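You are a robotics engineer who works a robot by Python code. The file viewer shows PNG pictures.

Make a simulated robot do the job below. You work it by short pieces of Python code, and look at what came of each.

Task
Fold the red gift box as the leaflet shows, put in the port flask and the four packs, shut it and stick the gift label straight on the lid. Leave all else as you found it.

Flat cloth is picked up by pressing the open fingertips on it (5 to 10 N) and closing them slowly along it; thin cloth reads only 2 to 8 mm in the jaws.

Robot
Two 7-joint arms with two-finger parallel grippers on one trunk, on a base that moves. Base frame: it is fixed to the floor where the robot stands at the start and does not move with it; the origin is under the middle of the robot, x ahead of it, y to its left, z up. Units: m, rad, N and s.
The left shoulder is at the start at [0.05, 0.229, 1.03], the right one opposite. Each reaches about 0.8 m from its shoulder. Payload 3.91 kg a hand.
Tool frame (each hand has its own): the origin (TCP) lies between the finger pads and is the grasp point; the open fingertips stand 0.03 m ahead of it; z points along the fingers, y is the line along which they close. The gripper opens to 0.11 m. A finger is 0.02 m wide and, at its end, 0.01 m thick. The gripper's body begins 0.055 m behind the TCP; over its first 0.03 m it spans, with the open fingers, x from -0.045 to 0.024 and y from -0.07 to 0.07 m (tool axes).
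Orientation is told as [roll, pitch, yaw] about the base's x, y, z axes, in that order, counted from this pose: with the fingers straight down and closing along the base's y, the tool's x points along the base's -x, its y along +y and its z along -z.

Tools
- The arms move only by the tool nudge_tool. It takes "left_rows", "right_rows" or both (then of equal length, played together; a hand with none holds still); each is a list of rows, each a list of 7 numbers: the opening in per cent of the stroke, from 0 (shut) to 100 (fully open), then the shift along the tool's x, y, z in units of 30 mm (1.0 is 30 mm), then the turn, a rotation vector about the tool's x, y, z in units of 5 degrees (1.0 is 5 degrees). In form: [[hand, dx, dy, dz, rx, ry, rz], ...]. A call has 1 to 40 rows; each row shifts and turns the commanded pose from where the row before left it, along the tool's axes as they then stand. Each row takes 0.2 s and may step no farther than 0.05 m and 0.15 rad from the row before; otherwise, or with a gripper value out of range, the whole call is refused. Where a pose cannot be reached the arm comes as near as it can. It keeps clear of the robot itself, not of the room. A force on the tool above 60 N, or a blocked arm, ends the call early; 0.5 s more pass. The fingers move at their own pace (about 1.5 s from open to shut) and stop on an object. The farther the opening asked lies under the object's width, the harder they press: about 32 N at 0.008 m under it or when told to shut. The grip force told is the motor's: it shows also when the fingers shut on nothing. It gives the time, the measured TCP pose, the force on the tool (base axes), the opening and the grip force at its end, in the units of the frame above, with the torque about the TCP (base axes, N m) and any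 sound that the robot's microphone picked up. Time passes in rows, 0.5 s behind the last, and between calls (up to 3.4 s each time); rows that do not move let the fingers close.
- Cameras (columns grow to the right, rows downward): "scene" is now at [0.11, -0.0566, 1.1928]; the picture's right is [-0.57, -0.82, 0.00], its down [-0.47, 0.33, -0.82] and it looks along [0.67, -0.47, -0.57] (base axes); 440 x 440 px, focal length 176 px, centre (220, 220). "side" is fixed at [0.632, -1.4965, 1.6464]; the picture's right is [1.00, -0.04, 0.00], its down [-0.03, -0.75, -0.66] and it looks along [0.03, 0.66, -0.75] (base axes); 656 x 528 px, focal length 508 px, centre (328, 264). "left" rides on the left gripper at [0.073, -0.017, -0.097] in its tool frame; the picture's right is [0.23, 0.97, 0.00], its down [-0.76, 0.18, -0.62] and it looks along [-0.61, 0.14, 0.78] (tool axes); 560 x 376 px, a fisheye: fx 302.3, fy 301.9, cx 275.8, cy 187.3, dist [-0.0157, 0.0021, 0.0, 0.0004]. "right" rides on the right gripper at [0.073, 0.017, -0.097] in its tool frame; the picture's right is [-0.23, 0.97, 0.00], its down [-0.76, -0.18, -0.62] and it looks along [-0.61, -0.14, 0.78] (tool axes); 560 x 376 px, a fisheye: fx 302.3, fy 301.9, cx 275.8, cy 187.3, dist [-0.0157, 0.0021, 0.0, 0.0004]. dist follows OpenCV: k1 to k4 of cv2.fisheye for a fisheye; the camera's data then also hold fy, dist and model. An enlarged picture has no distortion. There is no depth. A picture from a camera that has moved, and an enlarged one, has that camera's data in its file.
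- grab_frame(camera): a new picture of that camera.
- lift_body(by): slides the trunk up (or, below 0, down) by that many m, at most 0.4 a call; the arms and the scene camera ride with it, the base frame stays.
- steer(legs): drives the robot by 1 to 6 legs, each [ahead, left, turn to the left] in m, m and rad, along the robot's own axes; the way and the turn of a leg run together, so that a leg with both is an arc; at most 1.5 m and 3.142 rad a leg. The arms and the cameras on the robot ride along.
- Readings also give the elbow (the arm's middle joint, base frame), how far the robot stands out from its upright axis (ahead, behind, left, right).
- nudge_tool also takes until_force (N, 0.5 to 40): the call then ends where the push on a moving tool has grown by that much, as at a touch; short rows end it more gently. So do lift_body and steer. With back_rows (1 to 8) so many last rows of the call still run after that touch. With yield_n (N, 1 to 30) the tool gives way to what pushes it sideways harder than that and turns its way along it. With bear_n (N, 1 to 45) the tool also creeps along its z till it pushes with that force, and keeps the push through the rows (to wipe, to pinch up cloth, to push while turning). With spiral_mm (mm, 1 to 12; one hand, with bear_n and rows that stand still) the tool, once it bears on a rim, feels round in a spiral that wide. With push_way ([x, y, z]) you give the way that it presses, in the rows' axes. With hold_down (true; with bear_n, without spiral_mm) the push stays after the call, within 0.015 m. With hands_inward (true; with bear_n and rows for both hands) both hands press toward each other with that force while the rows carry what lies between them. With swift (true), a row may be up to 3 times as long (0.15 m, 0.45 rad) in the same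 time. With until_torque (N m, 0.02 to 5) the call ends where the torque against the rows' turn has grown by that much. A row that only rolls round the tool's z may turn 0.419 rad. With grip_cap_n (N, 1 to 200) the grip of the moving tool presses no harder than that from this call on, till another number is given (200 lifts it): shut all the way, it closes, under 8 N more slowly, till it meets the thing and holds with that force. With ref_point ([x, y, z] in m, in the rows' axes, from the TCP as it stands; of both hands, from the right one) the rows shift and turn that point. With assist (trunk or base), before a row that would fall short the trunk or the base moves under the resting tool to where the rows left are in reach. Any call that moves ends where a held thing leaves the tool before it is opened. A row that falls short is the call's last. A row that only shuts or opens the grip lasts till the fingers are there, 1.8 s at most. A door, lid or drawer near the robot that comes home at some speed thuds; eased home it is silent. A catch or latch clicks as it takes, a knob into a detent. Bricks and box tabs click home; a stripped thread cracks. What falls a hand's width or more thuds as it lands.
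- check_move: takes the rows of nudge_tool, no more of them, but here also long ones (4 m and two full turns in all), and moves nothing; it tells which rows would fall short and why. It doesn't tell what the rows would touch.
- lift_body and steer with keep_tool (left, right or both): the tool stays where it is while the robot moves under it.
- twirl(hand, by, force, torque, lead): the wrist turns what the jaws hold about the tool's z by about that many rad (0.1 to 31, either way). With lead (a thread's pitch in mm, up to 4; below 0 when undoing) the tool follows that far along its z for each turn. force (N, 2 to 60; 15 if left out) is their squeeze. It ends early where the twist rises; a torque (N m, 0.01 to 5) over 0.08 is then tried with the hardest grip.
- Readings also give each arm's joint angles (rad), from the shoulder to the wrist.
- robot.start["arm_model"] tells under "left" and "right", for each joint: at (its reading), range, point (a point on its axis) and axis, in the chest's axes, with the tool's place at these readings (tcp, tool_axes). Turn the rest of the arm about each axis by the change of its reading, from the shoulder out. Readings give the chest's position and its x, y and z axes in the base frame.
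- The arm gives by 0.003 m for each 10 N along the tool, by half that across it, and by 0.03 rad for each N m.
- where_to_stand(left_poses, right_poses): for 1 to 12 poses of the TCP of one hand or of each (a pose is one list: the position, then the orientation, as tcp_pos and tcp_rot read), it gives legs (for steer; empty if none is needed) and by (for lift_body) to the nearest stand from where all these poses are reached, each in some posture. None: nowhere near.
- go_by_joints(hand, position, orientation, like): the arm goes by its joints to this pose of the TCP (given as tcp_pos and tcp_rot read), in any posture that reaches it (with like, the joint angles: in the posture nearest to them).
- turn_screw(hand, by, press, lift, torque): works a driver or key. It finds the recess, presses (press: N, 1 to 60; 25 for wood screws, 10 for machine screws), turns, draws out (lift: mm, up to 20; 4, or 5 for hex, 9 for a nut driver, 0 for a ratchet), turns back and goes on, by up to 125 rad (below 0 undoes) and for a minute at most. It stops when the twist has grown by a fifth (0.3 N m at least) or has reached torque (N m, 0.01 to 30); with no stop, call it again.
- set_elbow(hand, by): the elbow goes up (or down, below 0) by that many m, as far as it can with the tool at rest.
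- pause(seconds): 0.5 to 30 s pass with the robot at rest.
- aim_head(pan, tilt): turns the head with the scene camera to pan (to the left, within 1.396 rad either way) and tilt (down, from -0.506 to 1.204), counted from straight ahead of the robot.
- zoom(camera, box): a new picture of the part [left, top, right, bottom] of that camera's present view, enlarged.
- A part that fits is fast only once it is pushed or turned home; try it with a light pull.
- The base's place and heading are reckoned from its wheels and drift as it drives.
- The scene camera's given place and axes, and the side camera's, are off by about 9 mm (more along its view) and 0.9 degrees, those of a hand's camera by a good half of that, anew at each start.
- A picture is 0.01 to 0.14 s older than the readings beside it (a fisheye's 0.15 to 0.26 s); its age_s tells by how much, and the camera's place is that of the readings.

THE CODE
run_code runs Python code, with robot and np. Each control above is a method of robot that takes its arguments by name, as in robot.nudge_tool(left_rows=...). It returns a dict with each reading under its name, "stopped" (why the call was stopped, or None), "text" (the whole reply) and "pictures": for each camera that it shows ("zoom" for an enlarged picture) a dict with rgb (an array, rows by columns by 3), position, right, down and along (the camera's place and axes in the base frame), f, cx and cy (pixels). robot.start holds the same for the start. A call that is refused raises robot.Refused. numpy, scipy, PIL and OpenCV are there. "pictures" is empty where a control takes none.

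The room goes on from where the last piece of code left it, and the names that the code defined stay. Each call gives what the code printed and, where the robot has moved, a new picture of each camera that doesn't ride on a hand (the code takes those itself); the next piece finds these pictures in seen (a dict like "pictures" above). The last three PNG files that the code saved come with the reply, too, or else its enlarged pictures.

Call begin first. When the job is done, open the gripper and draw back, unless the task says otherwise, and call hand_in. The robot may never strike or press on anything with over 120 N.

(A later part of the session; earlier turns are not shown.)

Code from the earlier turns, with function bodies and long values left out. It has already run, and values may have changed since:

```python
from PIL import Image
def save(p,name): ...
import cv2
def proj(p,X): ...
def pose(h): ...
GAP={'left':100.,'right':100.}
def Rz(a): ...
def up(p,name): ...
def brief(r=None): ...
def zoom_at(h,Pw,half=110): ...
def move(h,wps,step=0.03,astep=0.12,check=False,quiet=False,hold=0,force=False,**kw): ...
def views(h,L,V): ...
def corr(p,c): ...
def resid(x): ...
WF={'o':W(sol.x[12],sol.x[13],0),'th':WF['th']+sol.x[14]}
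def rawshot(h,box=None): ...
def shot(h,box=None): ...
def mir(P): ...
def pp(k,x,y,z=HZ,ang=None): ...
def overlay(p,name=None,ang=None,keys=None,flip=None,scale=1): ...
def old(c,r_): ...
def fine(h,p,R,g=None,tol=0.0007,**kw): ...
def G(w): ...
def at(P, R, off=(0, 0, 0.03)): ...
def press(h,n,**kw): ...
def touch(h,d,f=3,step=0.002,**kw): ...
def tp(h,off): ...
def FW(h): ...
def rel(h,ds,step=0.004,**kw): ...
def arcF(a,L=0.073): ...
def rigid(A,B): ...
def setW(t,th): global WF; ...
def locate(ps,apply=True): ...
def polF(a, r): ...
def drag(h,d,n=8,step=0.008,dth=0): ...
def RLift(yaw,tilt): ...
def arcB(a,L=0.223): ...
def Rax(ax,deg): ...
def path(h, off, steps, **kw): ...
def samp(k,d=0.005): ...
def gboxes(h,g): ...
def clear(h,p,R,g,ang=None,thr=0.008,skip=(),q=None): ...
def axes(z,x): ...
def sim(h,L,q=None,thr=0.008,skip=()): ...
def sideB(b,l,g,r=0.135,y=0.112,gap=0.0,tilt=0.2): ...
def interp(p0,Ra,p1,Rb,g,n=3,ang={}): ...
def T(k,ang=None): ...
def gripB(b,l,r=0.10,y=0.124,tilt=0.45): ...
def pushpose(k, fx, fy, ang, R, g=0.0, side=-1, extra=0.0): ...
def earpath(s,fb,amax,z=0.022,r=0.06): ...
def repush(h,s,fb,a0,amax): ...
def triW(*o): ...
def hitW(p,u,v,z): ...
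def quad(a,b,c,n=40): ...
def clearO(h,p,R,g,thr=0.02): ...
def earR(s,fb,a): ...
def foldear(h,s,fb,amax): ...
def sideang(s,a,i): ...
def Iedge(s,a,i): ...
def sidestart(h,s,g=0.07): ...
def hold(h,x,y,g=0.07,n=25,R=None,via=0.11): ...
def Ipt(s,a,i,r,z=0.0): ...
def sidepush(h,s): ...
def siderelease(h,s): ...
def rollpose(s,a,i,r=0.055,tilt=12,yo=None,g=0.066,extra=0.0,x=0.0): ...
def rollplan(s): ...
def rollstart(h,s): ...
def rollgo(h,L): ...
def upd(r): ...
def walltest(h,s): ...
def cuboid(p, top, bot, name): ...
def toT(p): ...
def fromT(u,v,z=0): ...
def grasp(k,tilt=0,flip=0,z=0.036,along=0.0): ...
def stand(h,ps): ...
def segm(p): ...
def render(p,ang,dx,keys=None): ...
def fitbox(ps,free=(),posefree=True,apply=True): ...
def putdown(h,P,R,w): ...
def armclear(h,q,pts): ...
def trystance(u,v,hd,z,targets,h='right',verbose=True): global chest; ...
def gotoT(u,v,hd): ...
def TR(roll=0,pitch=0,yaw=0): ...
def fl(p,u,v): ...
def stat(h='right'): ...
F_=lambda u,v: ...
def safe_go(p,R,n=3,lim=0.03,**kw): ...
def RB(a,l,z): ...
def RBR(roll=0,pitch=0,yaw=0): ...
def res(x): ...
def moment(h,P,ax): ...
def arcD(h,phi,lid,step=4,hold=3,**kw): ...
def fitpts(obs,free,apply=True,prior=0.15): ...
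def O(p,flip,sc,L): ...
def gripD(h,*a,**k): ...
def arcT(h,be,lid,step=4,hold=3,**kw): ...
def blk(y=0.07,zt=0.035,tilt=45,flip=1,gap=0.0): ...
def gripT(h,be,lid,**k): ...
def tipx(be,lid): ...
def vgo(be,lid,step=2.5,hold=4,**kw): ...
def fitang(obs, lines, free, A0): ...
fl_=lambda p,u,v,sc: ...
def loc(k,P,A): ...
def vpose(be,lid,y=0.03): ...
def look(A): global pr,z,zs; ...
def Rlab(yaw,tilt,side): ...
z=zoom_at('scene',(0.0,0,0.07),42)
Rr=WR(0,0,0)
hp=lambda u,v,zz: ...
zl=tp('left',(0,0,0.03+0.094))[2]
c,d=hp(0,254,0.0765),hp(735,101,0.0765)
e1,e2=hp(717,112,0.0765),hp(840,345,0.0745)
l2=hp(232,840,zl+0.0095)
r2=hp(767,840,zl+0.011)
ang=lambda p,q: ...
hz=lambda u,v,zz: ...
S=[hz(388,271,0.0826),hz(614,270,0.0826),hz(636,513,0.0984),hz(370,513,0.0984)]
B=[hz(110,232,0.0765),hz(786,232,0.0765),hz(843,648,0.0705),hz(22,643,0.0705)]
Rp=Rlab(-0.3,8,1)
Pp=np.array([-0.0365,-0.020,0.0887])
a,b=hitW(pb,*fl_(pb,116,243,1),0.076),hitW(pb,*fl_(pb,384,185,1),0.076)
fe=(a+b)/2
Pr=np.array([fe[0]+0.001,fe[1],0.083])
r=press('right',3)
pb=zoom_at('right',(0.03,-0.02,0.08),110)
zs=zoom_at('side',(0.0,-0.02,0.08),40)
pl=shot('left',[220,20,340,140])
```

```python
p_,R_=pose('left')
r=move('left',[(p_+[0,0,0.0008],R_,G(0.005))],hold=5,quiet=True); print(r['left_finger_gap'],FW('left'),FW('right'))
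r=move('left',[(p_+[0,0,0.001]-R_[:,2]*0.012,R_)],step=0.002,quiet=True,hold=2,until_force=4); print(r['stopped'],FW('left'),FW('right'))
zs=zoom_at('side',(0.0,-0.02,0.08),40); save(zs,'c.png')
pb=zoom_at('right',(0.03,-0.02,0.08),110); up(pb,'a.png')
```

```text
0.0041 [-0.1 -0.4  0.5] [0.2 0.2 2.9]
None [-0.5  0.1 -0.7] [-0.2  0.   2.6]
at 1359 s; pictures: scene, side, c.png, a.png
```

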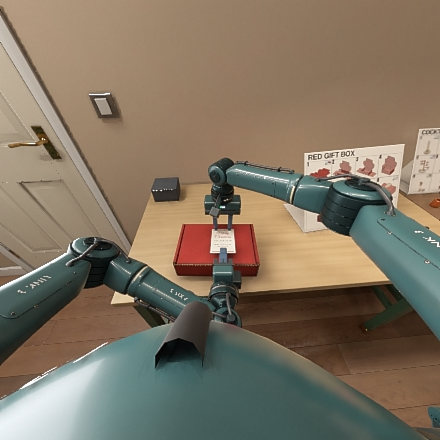

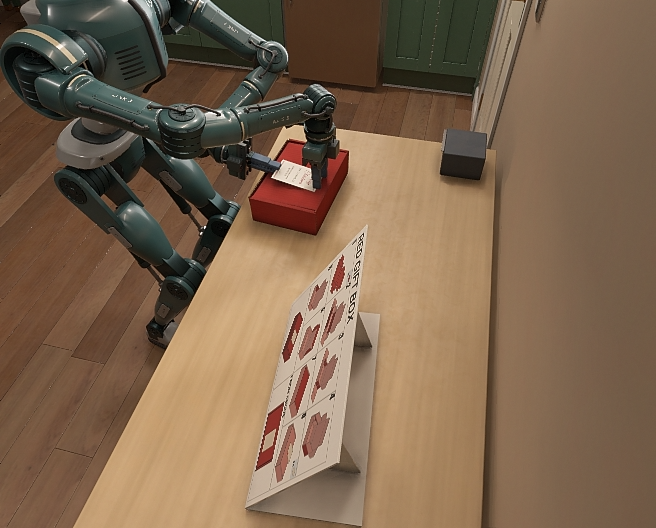

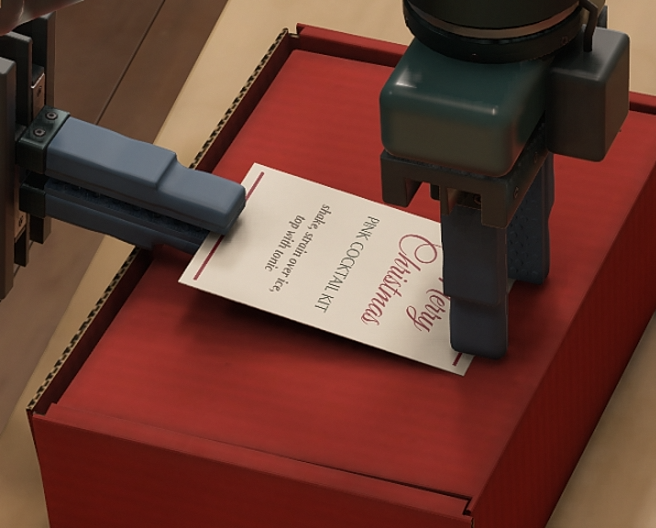

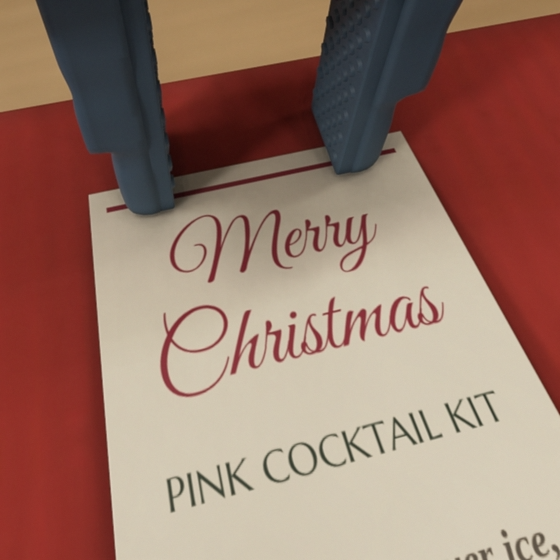

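```python
r=move('left',[(p_+[0,0,0.001]-R_[:,2]*0.03,R_)],step=0.002,quiet=True,hold=4,until_force=4); print(r['stopped'],FW('left'),FW('right'))
zs=zoom_at('side',(0.0,-0.02,0.08),40); save(zs,'c.png')
pb=zoom_at('right',(0.03,-0.02,0.08),110); up(pb,'a.png')
pl=shot('left',[220,20,340,140]); up(pl,'b.png')
```

```text
None [ 0.5  0.3 -0.1] [-0.2 -0.1  2.3]
at 1362 s; pictures: scene, side, c.png, a.png, b.png
```

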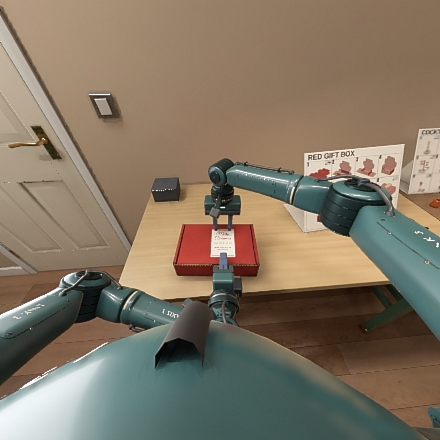

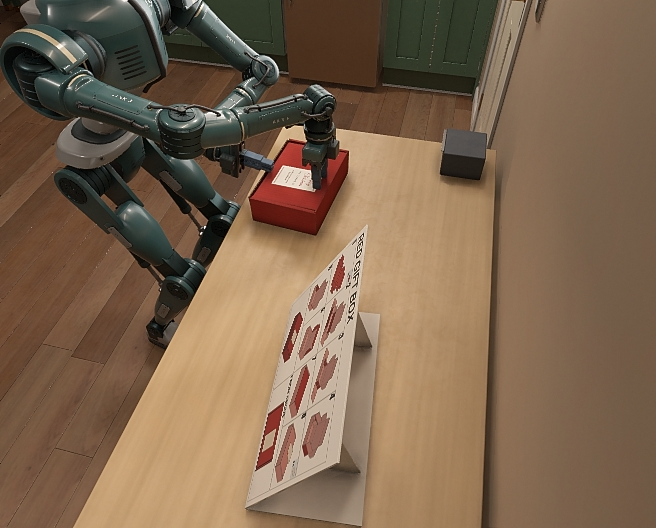

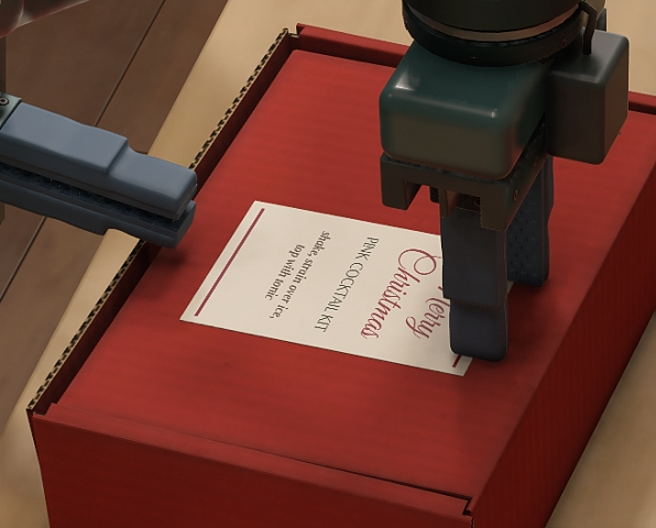

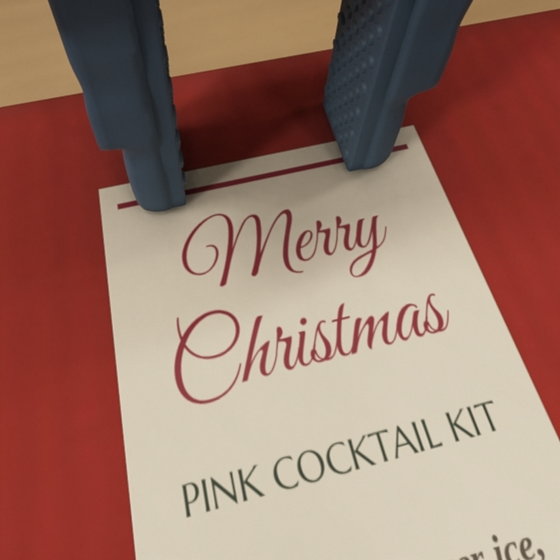

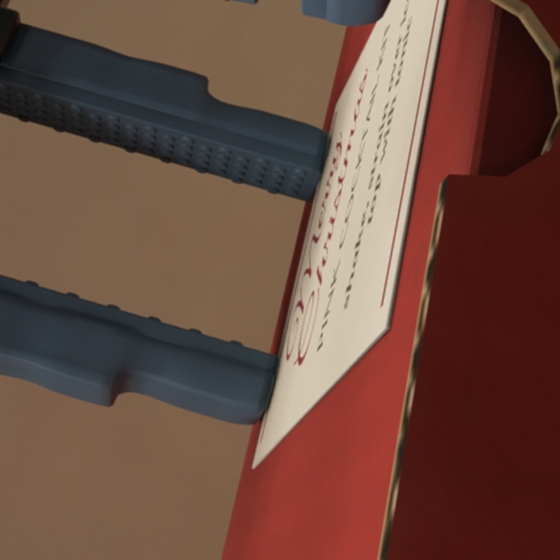

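```python
rel('right',[(0,0,0.008)],step=0.002); rel('right',[(0,0,0.03),(0.0,-0.08,0.09)],step=0.015)
p_,R_=pose('left')
move('left',[(p_+[0,0,0.03],R_),(at((-0.03,0.12,0.17),R_),R_),(at((0.03,0.27,0.2),R_),R_)],step=0.02,quiet=True,hold=2)
z=zoom_at('scene',(0.0,0,0.07),45); Image.fromarray(cv2.resize(z['rgb'],None,fx=2,fy=2,interpolation=cv2.INTER_CUBIC)).save('c.png')
```

```text
at 1370 s; pictures: scene, side, c.png
```

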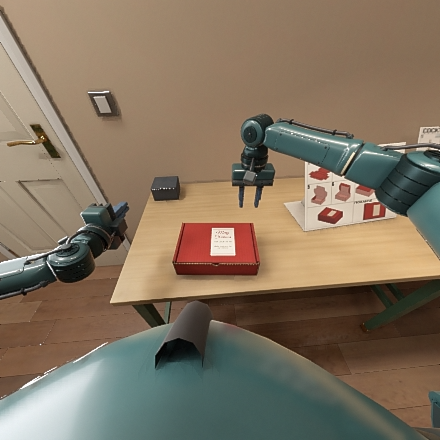

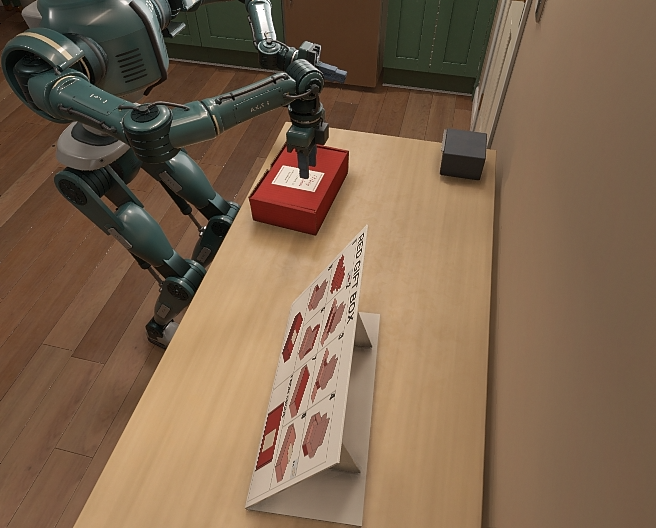

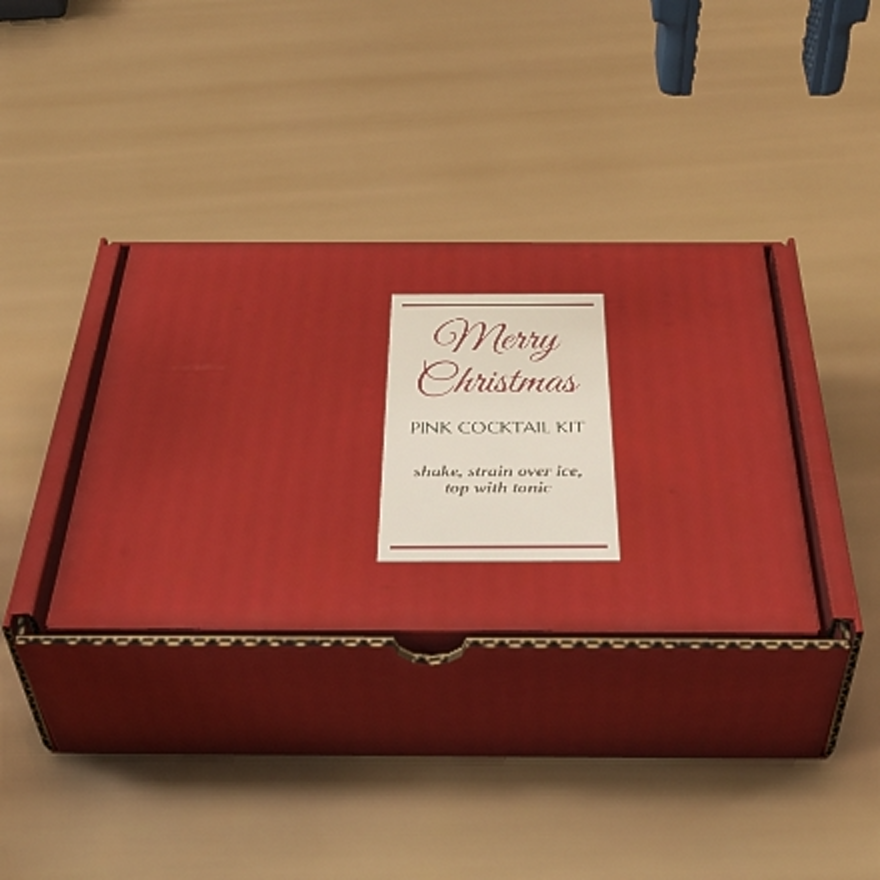

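```python
lz=lambda x:0.0765+(x-0.082)*0.038
S=np.array([hz(391,294,lz(.057)),hz(603,294,lz(.057)),hz(621,561,lz(-.057)),hz(377,561,lz(-.057))]); B=np.array([hz(129,243,0.0765),hz(765,243,0.0765),hz(820,632,0.0703),hz(46,628,0.0703)])
lon=lambda Q:np.degrees(np.arctan2(*((Q[0]+Q[1]-Q[2]-Q[3])[[1,0]])))
print(S.mean(0)-B.mean(0),'label',lon(S),ang(S[1],S[0]),ang(S[2],S[3]),'lid',lon(B),ang(B[1],B[0]),ang(B[2],B[3]))
c=S.mean(0)
move('right',[(at((c[0],c[1],0.11),Rr),Rr,G(0.036))],step=0.02,quiet=True)
for dx in(0,-0.04,0.04):
    x=c[0]+dx
    move('right',[(at((x,c[1],lz(x)+0.012),Rr),Rr)],step=0.01,quiet=True); fine('right',at((x,c[1],lz(x)+0.007),Rr),Rr)
    r=touch('right',(0,0,-0.011),f=3,step=0.0015)
    r=upd(robot.nudge_tool(right_rows=[[GAP['right'],0,0,0,0,0,0]]*12,bear_n=12)); print(dx,tp('right',(0,0,0.03)),FW('right'),r['stopped'])
    rel('right',[(0,0,0.014)],step=0.004)
zs=zoom_at('side',(0.0,-0.02,0.08),55); save(zs,'b.png')
```

```text
[-0.0005 -0.0197 -0.    ] label 0.17630726414485254 -0.08016009319798816 0.08493487188165771 lid -0.4793132075904397 -0.1179255568028961 -0.22625325280659314
0 [-0.     -0.018   0.0745] [-2.1 -2.1 11.8] None
-0.04 [-0.0386 -0.0193  0.0731] [-2.1 -1.9 12.1] None
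0.04 [ 0.0395 -0.0172  0.0754] [-2.4 -1.8 12. ] None
at 1398 s; pictures: scene, side, b.png
```

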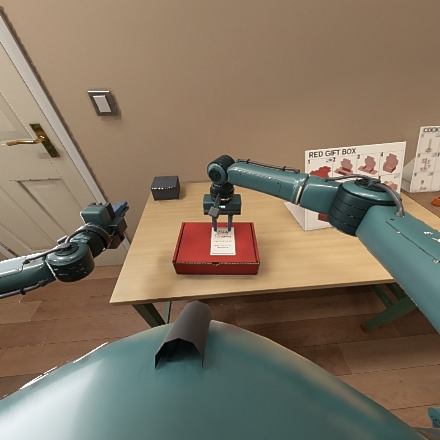

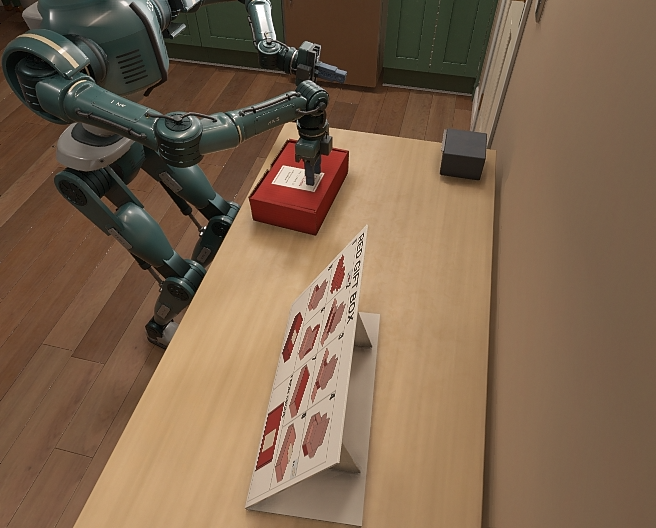

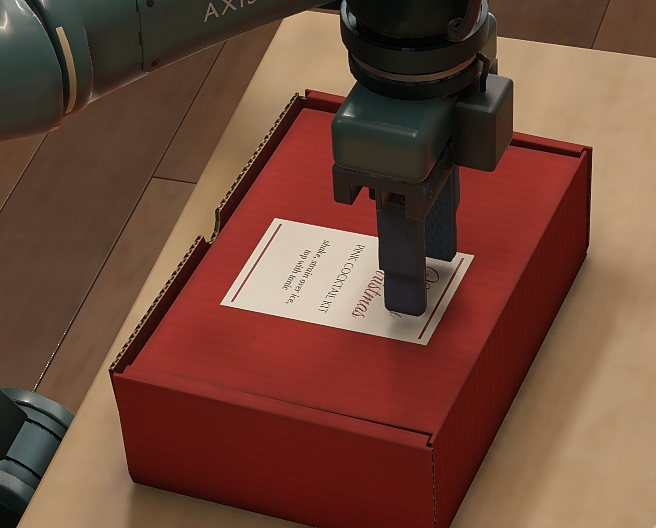

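```python
x=c[0]-0.01
move('right',[(at((x,c[1],lz(x)+0.012),Rr),Rr)],step=0.01,quiet=True); fine('right',at((x,c[1],lz(x)+0.007),Rr),Rr)
r=touch('right',(0,0,-0.011),f=2.5,step=0.0015)
zs0=zoom_at('side',(0.0,-0.02,0.075),45)
rows=[[GAP['right'],0,0,0,0,0,0]]*3+[[GAP['right'],-0.04,0,0,0,0,0]]*6+[[GAP['right'],0,0,0,0,0,0]]*2
r=upd(robot.nudge_tool(right_rows=rows,bear_n=4)); print(tp('right',(0,0,0.03)),FW('right'),r['stopped'])
zs1=zoom_at('side',(0.0,-0.02,0.075),45)
rel('right',[(0,0,0.014)],step=0.004)
d=np.abs(zs0['rgb'].astype(int)-zs1['rgb'].astype(int)).sum(2).clip(0,255).astype(np.uint8)
Image.fromarray(d).save('a.png'); save(zs1,'b.png')
```

```text
[-0.0036 -0.0175  0.0748] [-1.3 -0.5  3.5] None
at 1407 s; pictures: scene, side, a.png, b.png
```

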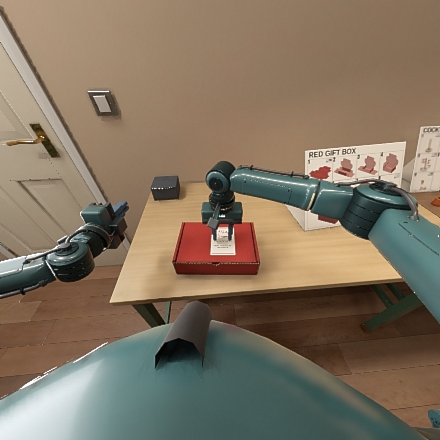

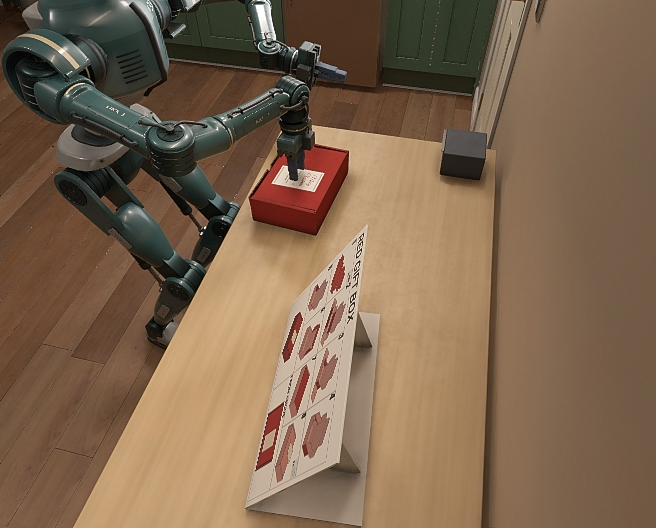

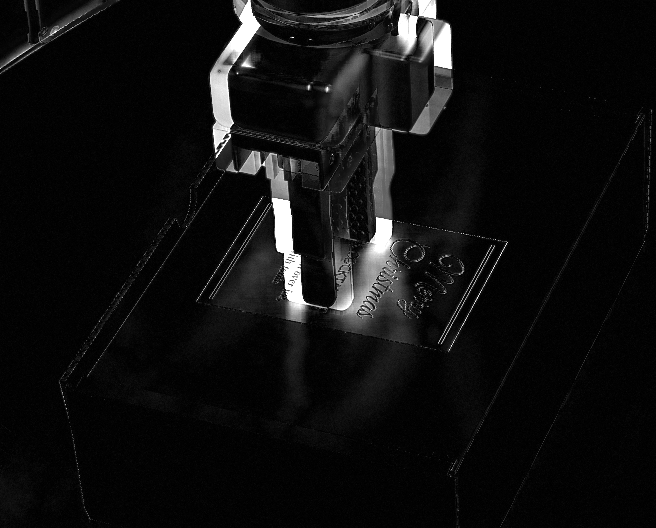

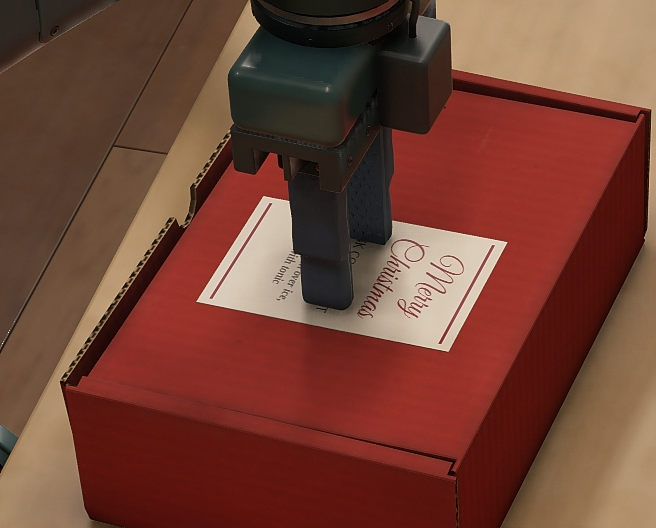

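```python
x=c[0]
fine('right',at((x,c[1],lz(x)+0.007),Rr),Rr)
r=touch('right',(0,0,-0.011),f=3,step=0.0015)
r=upd(robot.nudge_tool(right_rows=[[GAP['right'],0,0,0,0,0,0]]*14,bear_n=18)); print(tp('right',(0,0,0.03)),FW('right'),r['stopped'])
rel('right',[(0,0,0.016)],step=0.004)
move('right',[(at((x,-0.072,lz(x)+0.014),Rr),Rr,0)],step=0.01,quiet=True,hold=4); fine('right',at((x,-0.072,lz(x)+0.006),Rr),Rr)
r=touch('right',(0,0,-0.010),f=2,step=0.001); print(tp('right',(0,0,0.03)),FW('right'))
zs0=zoom_at('side',(0.0,-0.02,0.075),45); z0=zoom_at('scene',(0.0,-0.02,0.075),30)
rows=[[0,0,0,0,0,0,0]]*3+[[0,0,0.033,0,0,0,0]]*9+[[0,0,0,0,0,0,0]]*2
r=upd(robot.nudge_tool(right_rows=rows,bear_n=2)); print(tp('right',(0,0,0.03)),FW('right'),r['stopped'])
zs1=zoom_at('side',(0.0,-0.02,0.075),45); z1=zoom_at('scene',(0.0,-0.02,0.075),30)
rel('right',[(0,0,0.014)],step=0.004)
d=np.abs(zs0['rgb'].astype(int)-zs1['rgb'].astype(int)).sum(2).clip(0,255).astype(np.uint8)
Image.fromarray(d).save('a.png'); save(zs1,'b.png'); Image.fromarray(np.hstack([z0['rgb'],z1['rgb']])).save('c.png')
```

```text
[ 0.0011 -0.0186  0.0738] [-3.7 -3.  18.3] None
[ 0.0004 -0.0733  0.0736] [-0.4 -0.9 -0.2]
[ 0.0011 -0.0639  0.0741] [ 0.6 -0.7  0.6] None
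at 1424 s; pictures: scene, side, a.png, b.png, c.png
```

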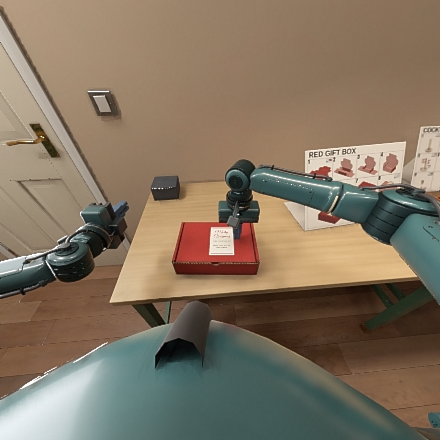

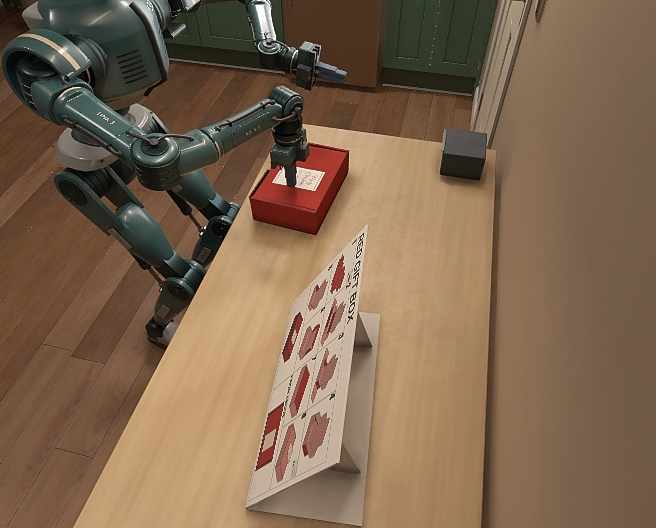

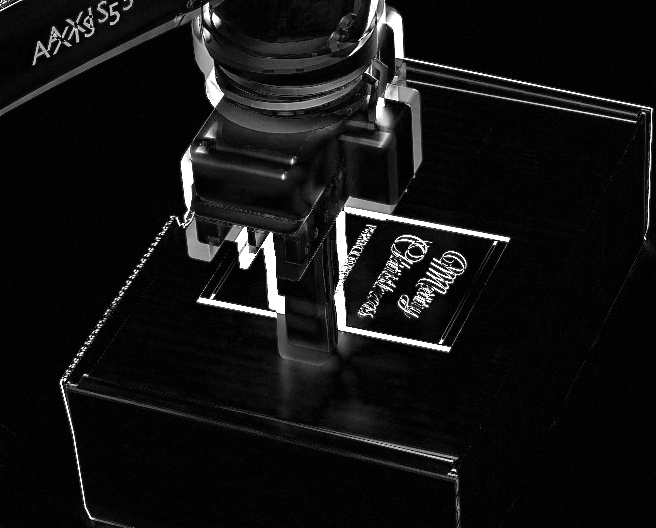

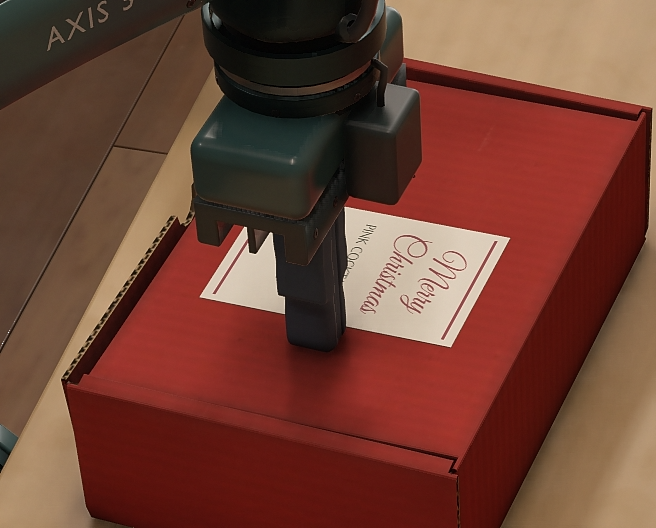

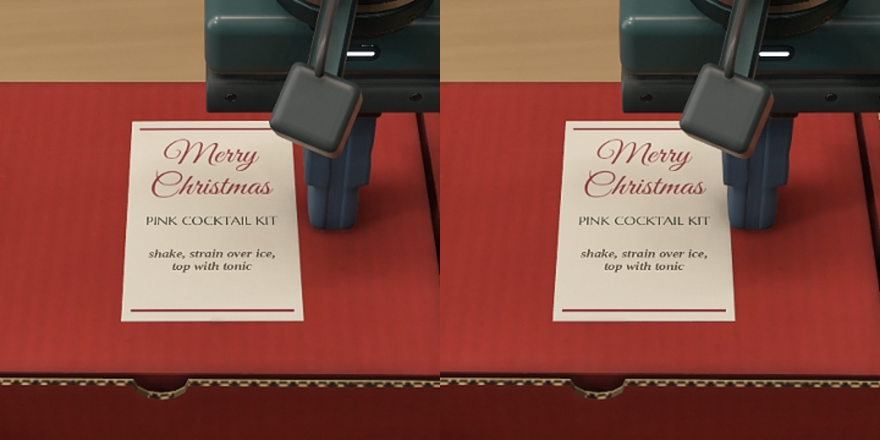

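```python
rel('right',[(0,0,0.03),(0.0,-0.12,0.10)],step=0.015,hold=2)
zb=z
z=zoom_at('scene',(0.0,0,0.07),45)
def edges(p):
    im=p['rgb'].astype(float)
    xs=np.arange(-0.095,0.095,0.0004); ys=np.arange(0.14,-0.14,-0.0004)
    X,Y=np.meshgrid(xs[::-1],ys,indexing='ij'); P=np.stack([X,Y,lz(X)],-1).reshape(-1,3)
    Pw=WF['o']+P@Rz(WF['th']).T
    uv=proj(p,Pw).reshape(X.shape+(2,)).astype(np.float32)-0.5
    o=cv2.remap(p['rgb'],uv[...,0],uv[...,1],cv2.INTER_CUBIC); g=o.astype(float)
    out=[]
    for x in(0.04,0.0,-0.04):
        i=int(round((xs[-1]-x)/0.0004)); row=g[i-12:i+12].mean(0)
        lab=row[:,1]; gl=np.gradient(lab); red=np.gradient(row[:,0])
        def pk(a,lo,hi,s):
            m=(ys>lo)&(ys<hi); w=np.clip(s*a*m,0,None); w=np.clip(w-0.4*w.max(),0,None); return (w*ys).sum()/w.sum()
        l,r_=pk(gl,0.012,0.030,1),pk(gl,-0.064,-0.047,-1); L,R_=pk(red,0.110,0.125,1),pk(red,-0.121,-0.108,-1)
        out.append([l,r_,L,R_,(l+r_-L-R_)/2])
    return o,np.array(out)*1000
o0,e0=edges(zb); o1,e1=edges(z); print(e0.round(2)); print(e1.round(2))
Image.fromarray(np.vstack([o0,o1])).save('a.png')
```

```text
[[  19.1   -57.11  117.9  -116.99  -19.46]
 [  19.1   -57.09  118.28 -116.77  -19.74]
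 [  19.07  -57.12  118.67 -116.47  -20.13]]
[[  22.67  -53.58  119.26 -115.65  -17.26]
 [  22.79  -53.4   119.65 -115.37  -17.45]
 [  22.96  -53.36  120.03 -115.06  -17.69]]
at 1427 s; pictures: scene, side, a.png
```

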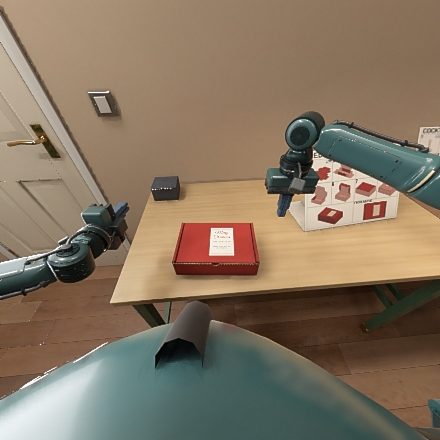

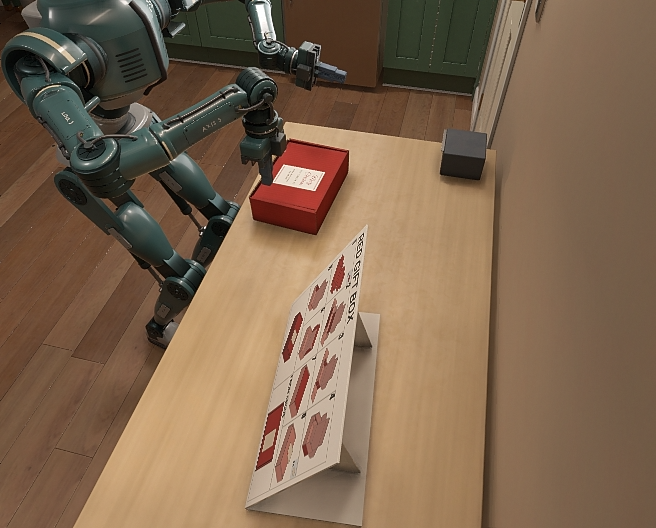

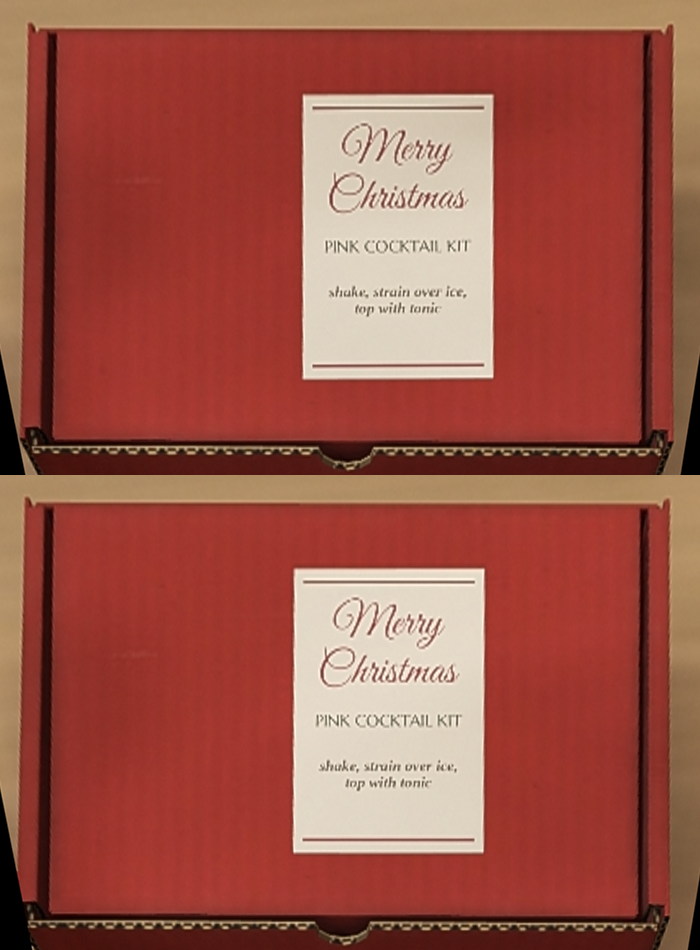

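```python
zs2=zoom_at('side',(0.0,-0.02,0.075),45)
def shift(a,b,box):
    x0,y0,x1,y1=box; A_=cv2.cvtColor(a['rgb'],cv2.COLOR_RGB2GRAY).astype(np.float32); B_=cv2.cvtColor(b['rgb'],cv2.COLOR_RGB2GRAY).astype(np.float32)
    M=np.float32([[1,0,x0],[0,1,y0]]); cc,M=cv2.findTransformECC(cv2.GaussianBlur(A_,(0,0),1.5)[y0:y1,x0:x1],cv2.GaussianBlur(B_,(0,0),1.5),M,cv2.MOTION_TRANSLATION,(3,100,1e-5)); return (M[:,2]-[x0,y0]).round(2)
for n,b_ in(('pushed',zs1),('now',zs2)):
    print(n,'label',shift(zs0,b_,(425,225,520,360)),'box corner',shift(zs0,b_,(425,440,480,500)),'far corner',shift(zs0,b_,(610,95,650,140)))
for n,p_ in(('before nudge',z0),('pushed',z1)):
    print(n,edges(p_)[1][:,[0,1,3]].round(2).tolist())
```

```text
pushed label [ 2.28 -4.18] box corner [ 1.02 -2.03] far corner [ 0.48 -1.61]
now label [ 2.54 -4.74] box corner [ 0.93 -2.04] far corner [ 0.49 -1.59]
code209:16: RuntimeWarning: invalid value encountered in scalar divide
  m=(ys>lo)&(ys<hi); w=np.clip(s*a*m,0,None); w=np.clip(w-0.4*w.max(),0,None); return (w*ys).sum()/w.sum()
before nudge [[19.12, -56.96, -116.88], [19.03, -56.99, -117.32], [19.04, -57.0, -115.67]]
pushed [[22.54, -51.36, -115.67], [22.72, -52.89, -118.81], [22.92, -53.3, -115.07]]
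at 1427 s; pictures: 2366_zoom.png
```

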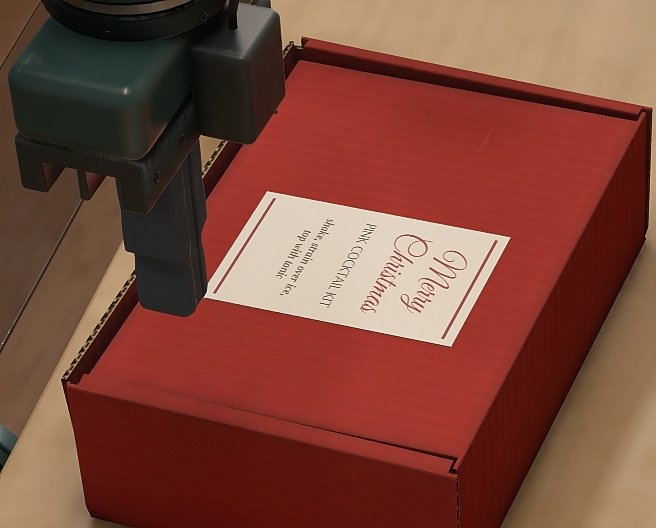

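```python
x=0.0
move('right',[(at((x,0.0,0.14),Rr),Rr),(at((x,0.046,lz(x)+0.014),Rr),Rr)],step=0.02,quiet=True); fine('right',at((x,0.046,lz(x)+0.006),Rr),Rr)
r=touch('right',(0,0,-0.010),f=2,step=0.001); print(tp('right',(0,0,0.03)),FW('right'))
def sh(a,b): return 'label',shift(a,b,(400,300,480,360)),'box',shift(a,b,(425,440,480,500)),shift(a,b,(610,95,650,140))
s0=zoom_at('side',(0.0,-0.02,0.075),45)
def slide(dy,n,b=2):
    rows=[[0,0,0,0,0,0,0]]*2+[[0,0,dy/n/0.03,0,0,0,0]]*n
    r=upd(robot.nudge_tool(right_rows=rows,bear_n=b)); s=zoom_at('side',(0.0,-0.02,0.075),45)
    print(tp('right',(0,0,0.03)),FW('right'),r['stopped'],sh(s0,s)); return s
s1=slide(-0.009,9)
z1=zoom_at('scene',(0.0,0.0,0.075),30); save(z1,'c.png'); save(s1,'b.png')
```

```text
[-0.0006  0.0465  0.0738] [-0.3 -0.3  0.8]
[-0.0001  0.0382  0.0737] [-0.7  1.3  2.4] None ('label', array([-0.02,  0.14]), 'box', array([-0.05,  0.03]), array([-0.33, -0.04]))
at 1436 s; pictures: scene, side, c.png, b.png
```

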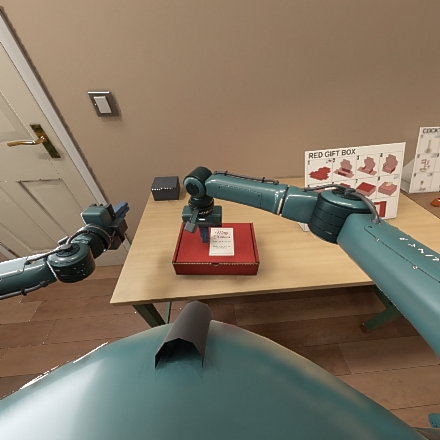

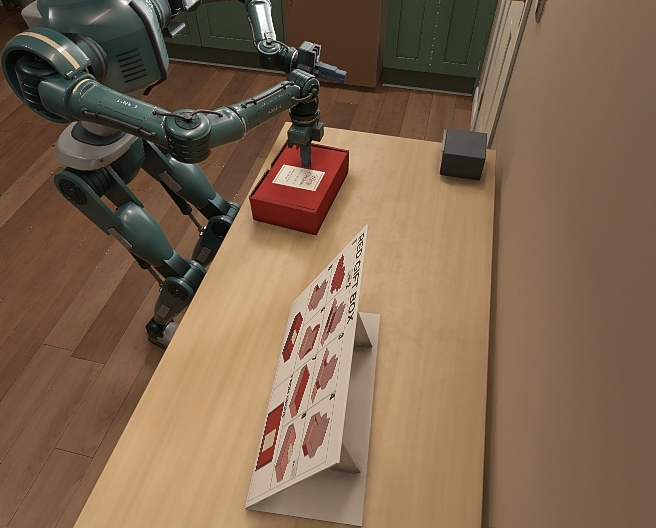

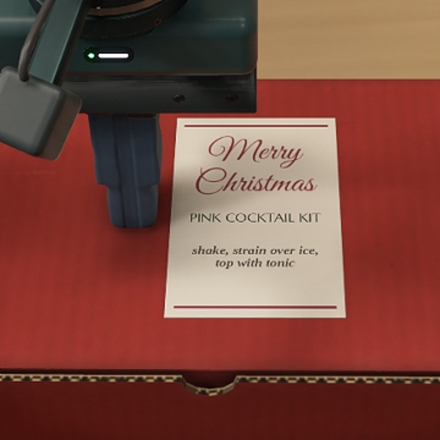

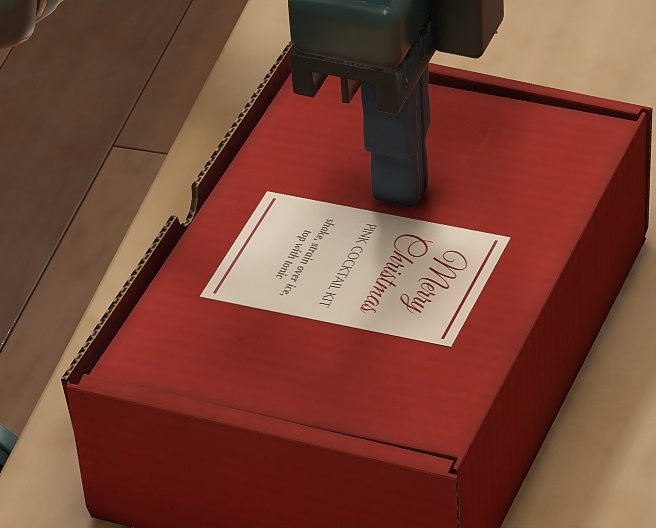

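```python
for i in range(7):
    s1=slide(-0.0015,2)
    lab=shift(s0,s1,(400,300,480,360)); bx=shift(s0,s1,(425,440,480,500))
    if lab[1]-bx[1]>2.0 or bx[1]>4: break
save(s1,'b.png')
```

```text
[-0.      0.0376  0.0737] [0.3 0.9 3.2] None ('label', array([-0.01,  0.15]), 'box', array([-0.04,  0.03]), array([-0.32, -0.04]))
[0.     0.0356 0.074 ] [0.1 1.4 3.4] None ('label', array([-0.  ,  0.17]), 'box', array([-0.05,  0.04]), array([-0.3, -0. ]))
[-0.0003  0.0321  0.0733] [0.7 1.5 2.3] None ('label', array([0.02, 0.21]), 'box', array([-0.06,  0.09]), array([-0.37,  0.03]))
[0.     0.0327 0.0745] [0.  1.6 2.6] None ('label', array([0.01, 0.2 ]), 'box', array([-0.07,  0.06]), array([-0.37,  0.04]))
[-0.0013  0.0315  0.0735] [-0.3  2.4  2. ] None ('label', array([-0.12,  0.51]), 'box', array([-0.09,  0.11]), array([-0.36,  0.05]))
[-0.001   0.0292  0.0737] [0.5 2.4 2.4] None ('label', array([-1.47,  2.63]), 'box', array([-0.08,  0.09]), array([-0.39,  0.03]))
at 1443 s; pictures: scene, side, b.png
```

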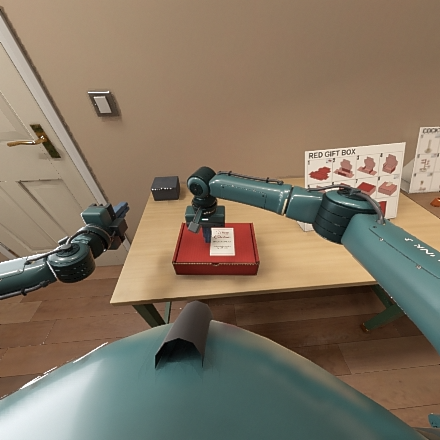

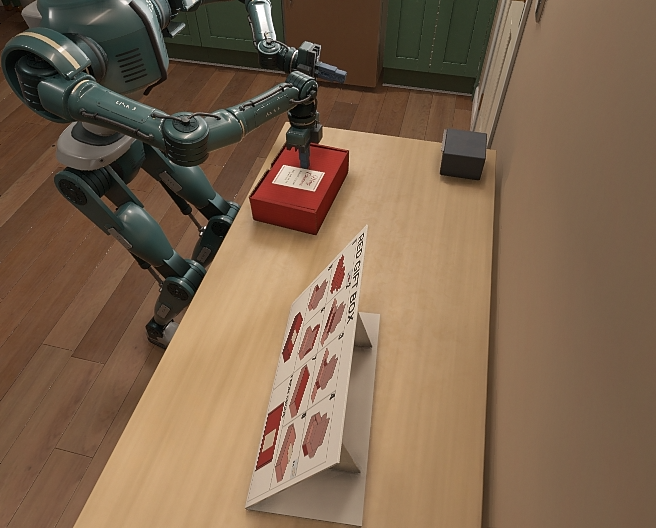

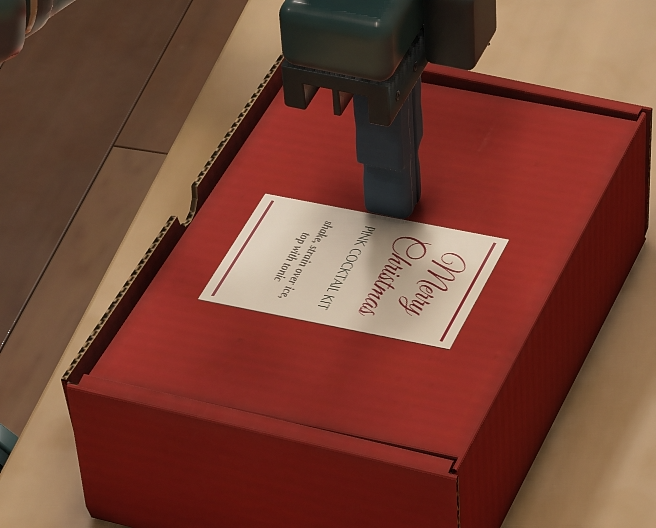

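```python
rel('right',[(0,0.002,0.004),(0,0.002,0.016)],step=0.003)
def pressat(x,y,n=12,rows=12):
    move('right',[(at((x,y,lz(x)+0.012),Rr),Rr)],step=0.012,quiet=True); fine('right',at((x,y,lz(x)+0.006),Rr),Rr)
    r=touch('right',(0,0,-0.010),f=3,step=0.0015)
    r=upd(robot.nudge_tool(right_rows=[[GAP['right'],0,0,0,0,0,0]]*rows,bear_n=n)); print(tp('right',(0,0,0.03)),FW('right'),r['stopped'])
    rel('right',[(0,0,0.005)],step=0.001); rel('right',[(0,0,0.009)],step=0.0045)
rel('right',[(0,0,0.02),(0.0,-0.2,0.10)],step=0.02,hold=2)
z=zoom_at('scene',(0.0,0,0.07),45); o2,e2=edges(z); print(e2.round(2))
yc=float(e2[1,:2].mean()/1000)
move('right',[(at((0,yc,0.11),Rr),Rr)],step=0.02,quiet=True)
for x in(0.0,-0.04,0.04): pressat(x,yc)
s0=zoom_at('side',(0.0,-0.02,0.075),45); save(s0,'b.png')
```

```text
[[  20.29  -55.83  119.09 -115.78  -19.42]
 [  20.48  -55.73  119.48 -115.44  -19.64]
 [  20.58  -55.66  119.86 -115.22  -19.86]]
[ 0.0007 -0.0176  0.0746] [ 0.6 -2.4 11.6] None
[-0.0405 -0.0172  0.0728] [-0.8 -3.1 12.2] None
[ 0.0398 -0.0173  0.0755] [-1.7 -2.2 12. ] None
at 1477 s; pictures: scene, side, b.png
```

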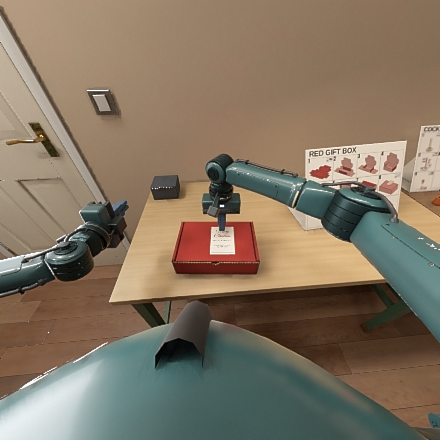

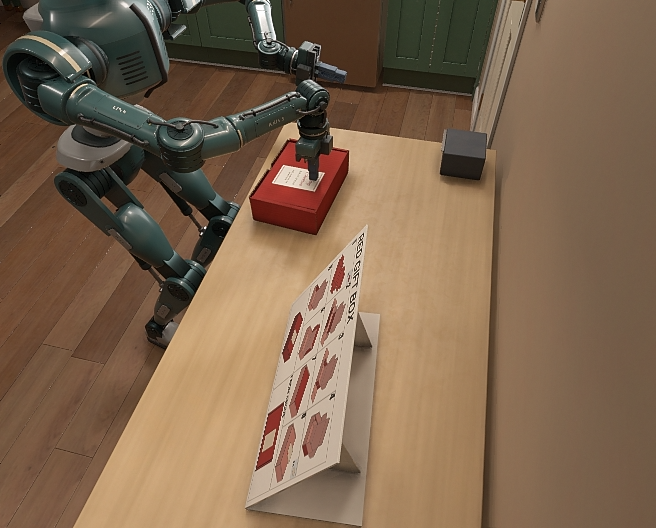

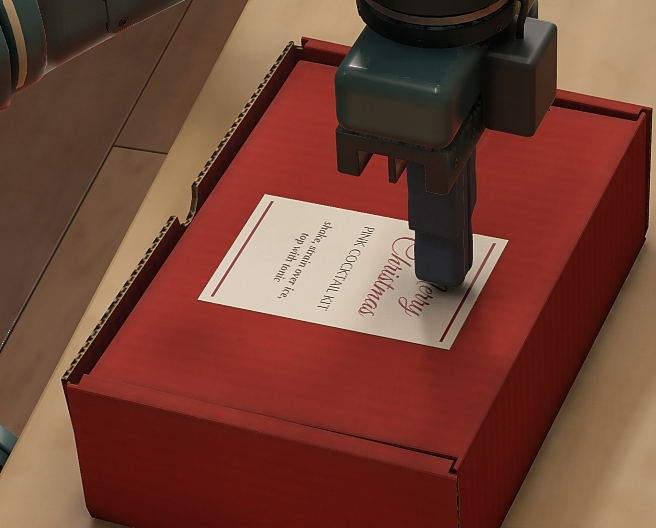

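```python
x=0.0
move('right',[(at((x,0.037,lz(x)+0.014),Rr),Rr)],step=0.012,quiet=True); fine('right',at((x,0.037,lz(x)+0.006),Rr),Rr)
r=touch('right',(0,0,-0.010),f=2,step=0.001); print(tp('right',(0,0,0.03)),FW('right'))
s0=zoom_at('side',(0.0,-0.02,0.075),45)
for i in range(14):
    s1=slide(-0.001,2)
    lab=shift(s0,s1,(400,300,480,360)); bx=shift(s0,s1,(425,440,480,500))
    if lab[1]-bx[1]>0.9 or bx[1]>1.2 or tp('right',(0,0,0.03))[1]<0.025: break
r=upd(robot.pause(seconds=1.5)); print(FW('right'),r['right_mean force'])
rel('right',[(0,0.002,0.004),(0,0.002,0.016)],step=0.003)
s2=zoom_at('side',(0.0,-0.02,0.075),45); print('after',sh(s0,s2)); save(s1,'b.png')
```

```text
[0.0008 0.038  0.0737] [-0.8  0.4 -0.8]
[0.0008 0.0381 0.0736] [0.9 0.4 1.8] None ('label', array([0.01, 0.01]), 'box', array([ 0.01, -0.  ]), array([-0.31, -0.04]))
[-0.0004  0.0343  0.0745] [ 0.5 -0.5  1.1] None ('label', array([-0.02,  0.04]), 'box', array([-0.  ,  0.01]), array([-0.3 , -0.03]))
[-0.0005  0.0342  0.0744] [ 0.7 -0.8  2.5] None ('label', array([-0.01,  0.04]), 'box', array([-0.03,  0.02]), array([-0.31, -0.01]))
[0.0009 0.0344 0.0737] [0.6 0.4 1.3] None ('label', array([-0.03,  0.05]), 'box', array([-0.01,  0.01]), array([-0.32, -0.01]))
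[0.0009 0.034  0.0736] [0.1 0.9 2.6] None ('label', array([-0.02,  0.04]), 'box', array([-0.03,  0.02]), array([-0.32, -0.03]))
[0.0009 0.0306 0.0736] [0.1 0.8 0.3] None ('label', array([-0.02,  0.12]), 'box', array([-0.02,  0.08]), array([-0.35,  0.01]))
[0.0008 0.0305 0.0735] [-1.4 -0.2  2.1] None ('label', array([-0.01,  0.11]), 'box', array([-0.04,  0.06]), array([-0.35,  0.03]))
[0.0015 0.0288 0.0746] [-0.1  0.4  2.1] None ('label', array([-0.04,  0.11]), 'box', array([-0.06,  0.08]), array([-0.35,  0.03]))
[0.0014 0.0284 0.0745] [0.2 1.7 2. ] None ('label', array([-0.02,  0.09]), 'box', array([-0.06,  0.07]), array([-0.37,  0.02]))
[-0.0001  0.0276  0.0737] [-0.7 -0.2  0.9] None ('label', array([-1.48,  2.04]), 'box', array([-0.07,  0.09]), array([-0.39,  0.02]))
[-2.1  0.4  2.6] [-0.63, 1.35, 2.67]
after ('label', array([-1.81,  2.79]), 'box', array([-0.06,  0.08]), array([-0.33,  0.04]))
at 1496 s; pictures: scene, side, b.png
```

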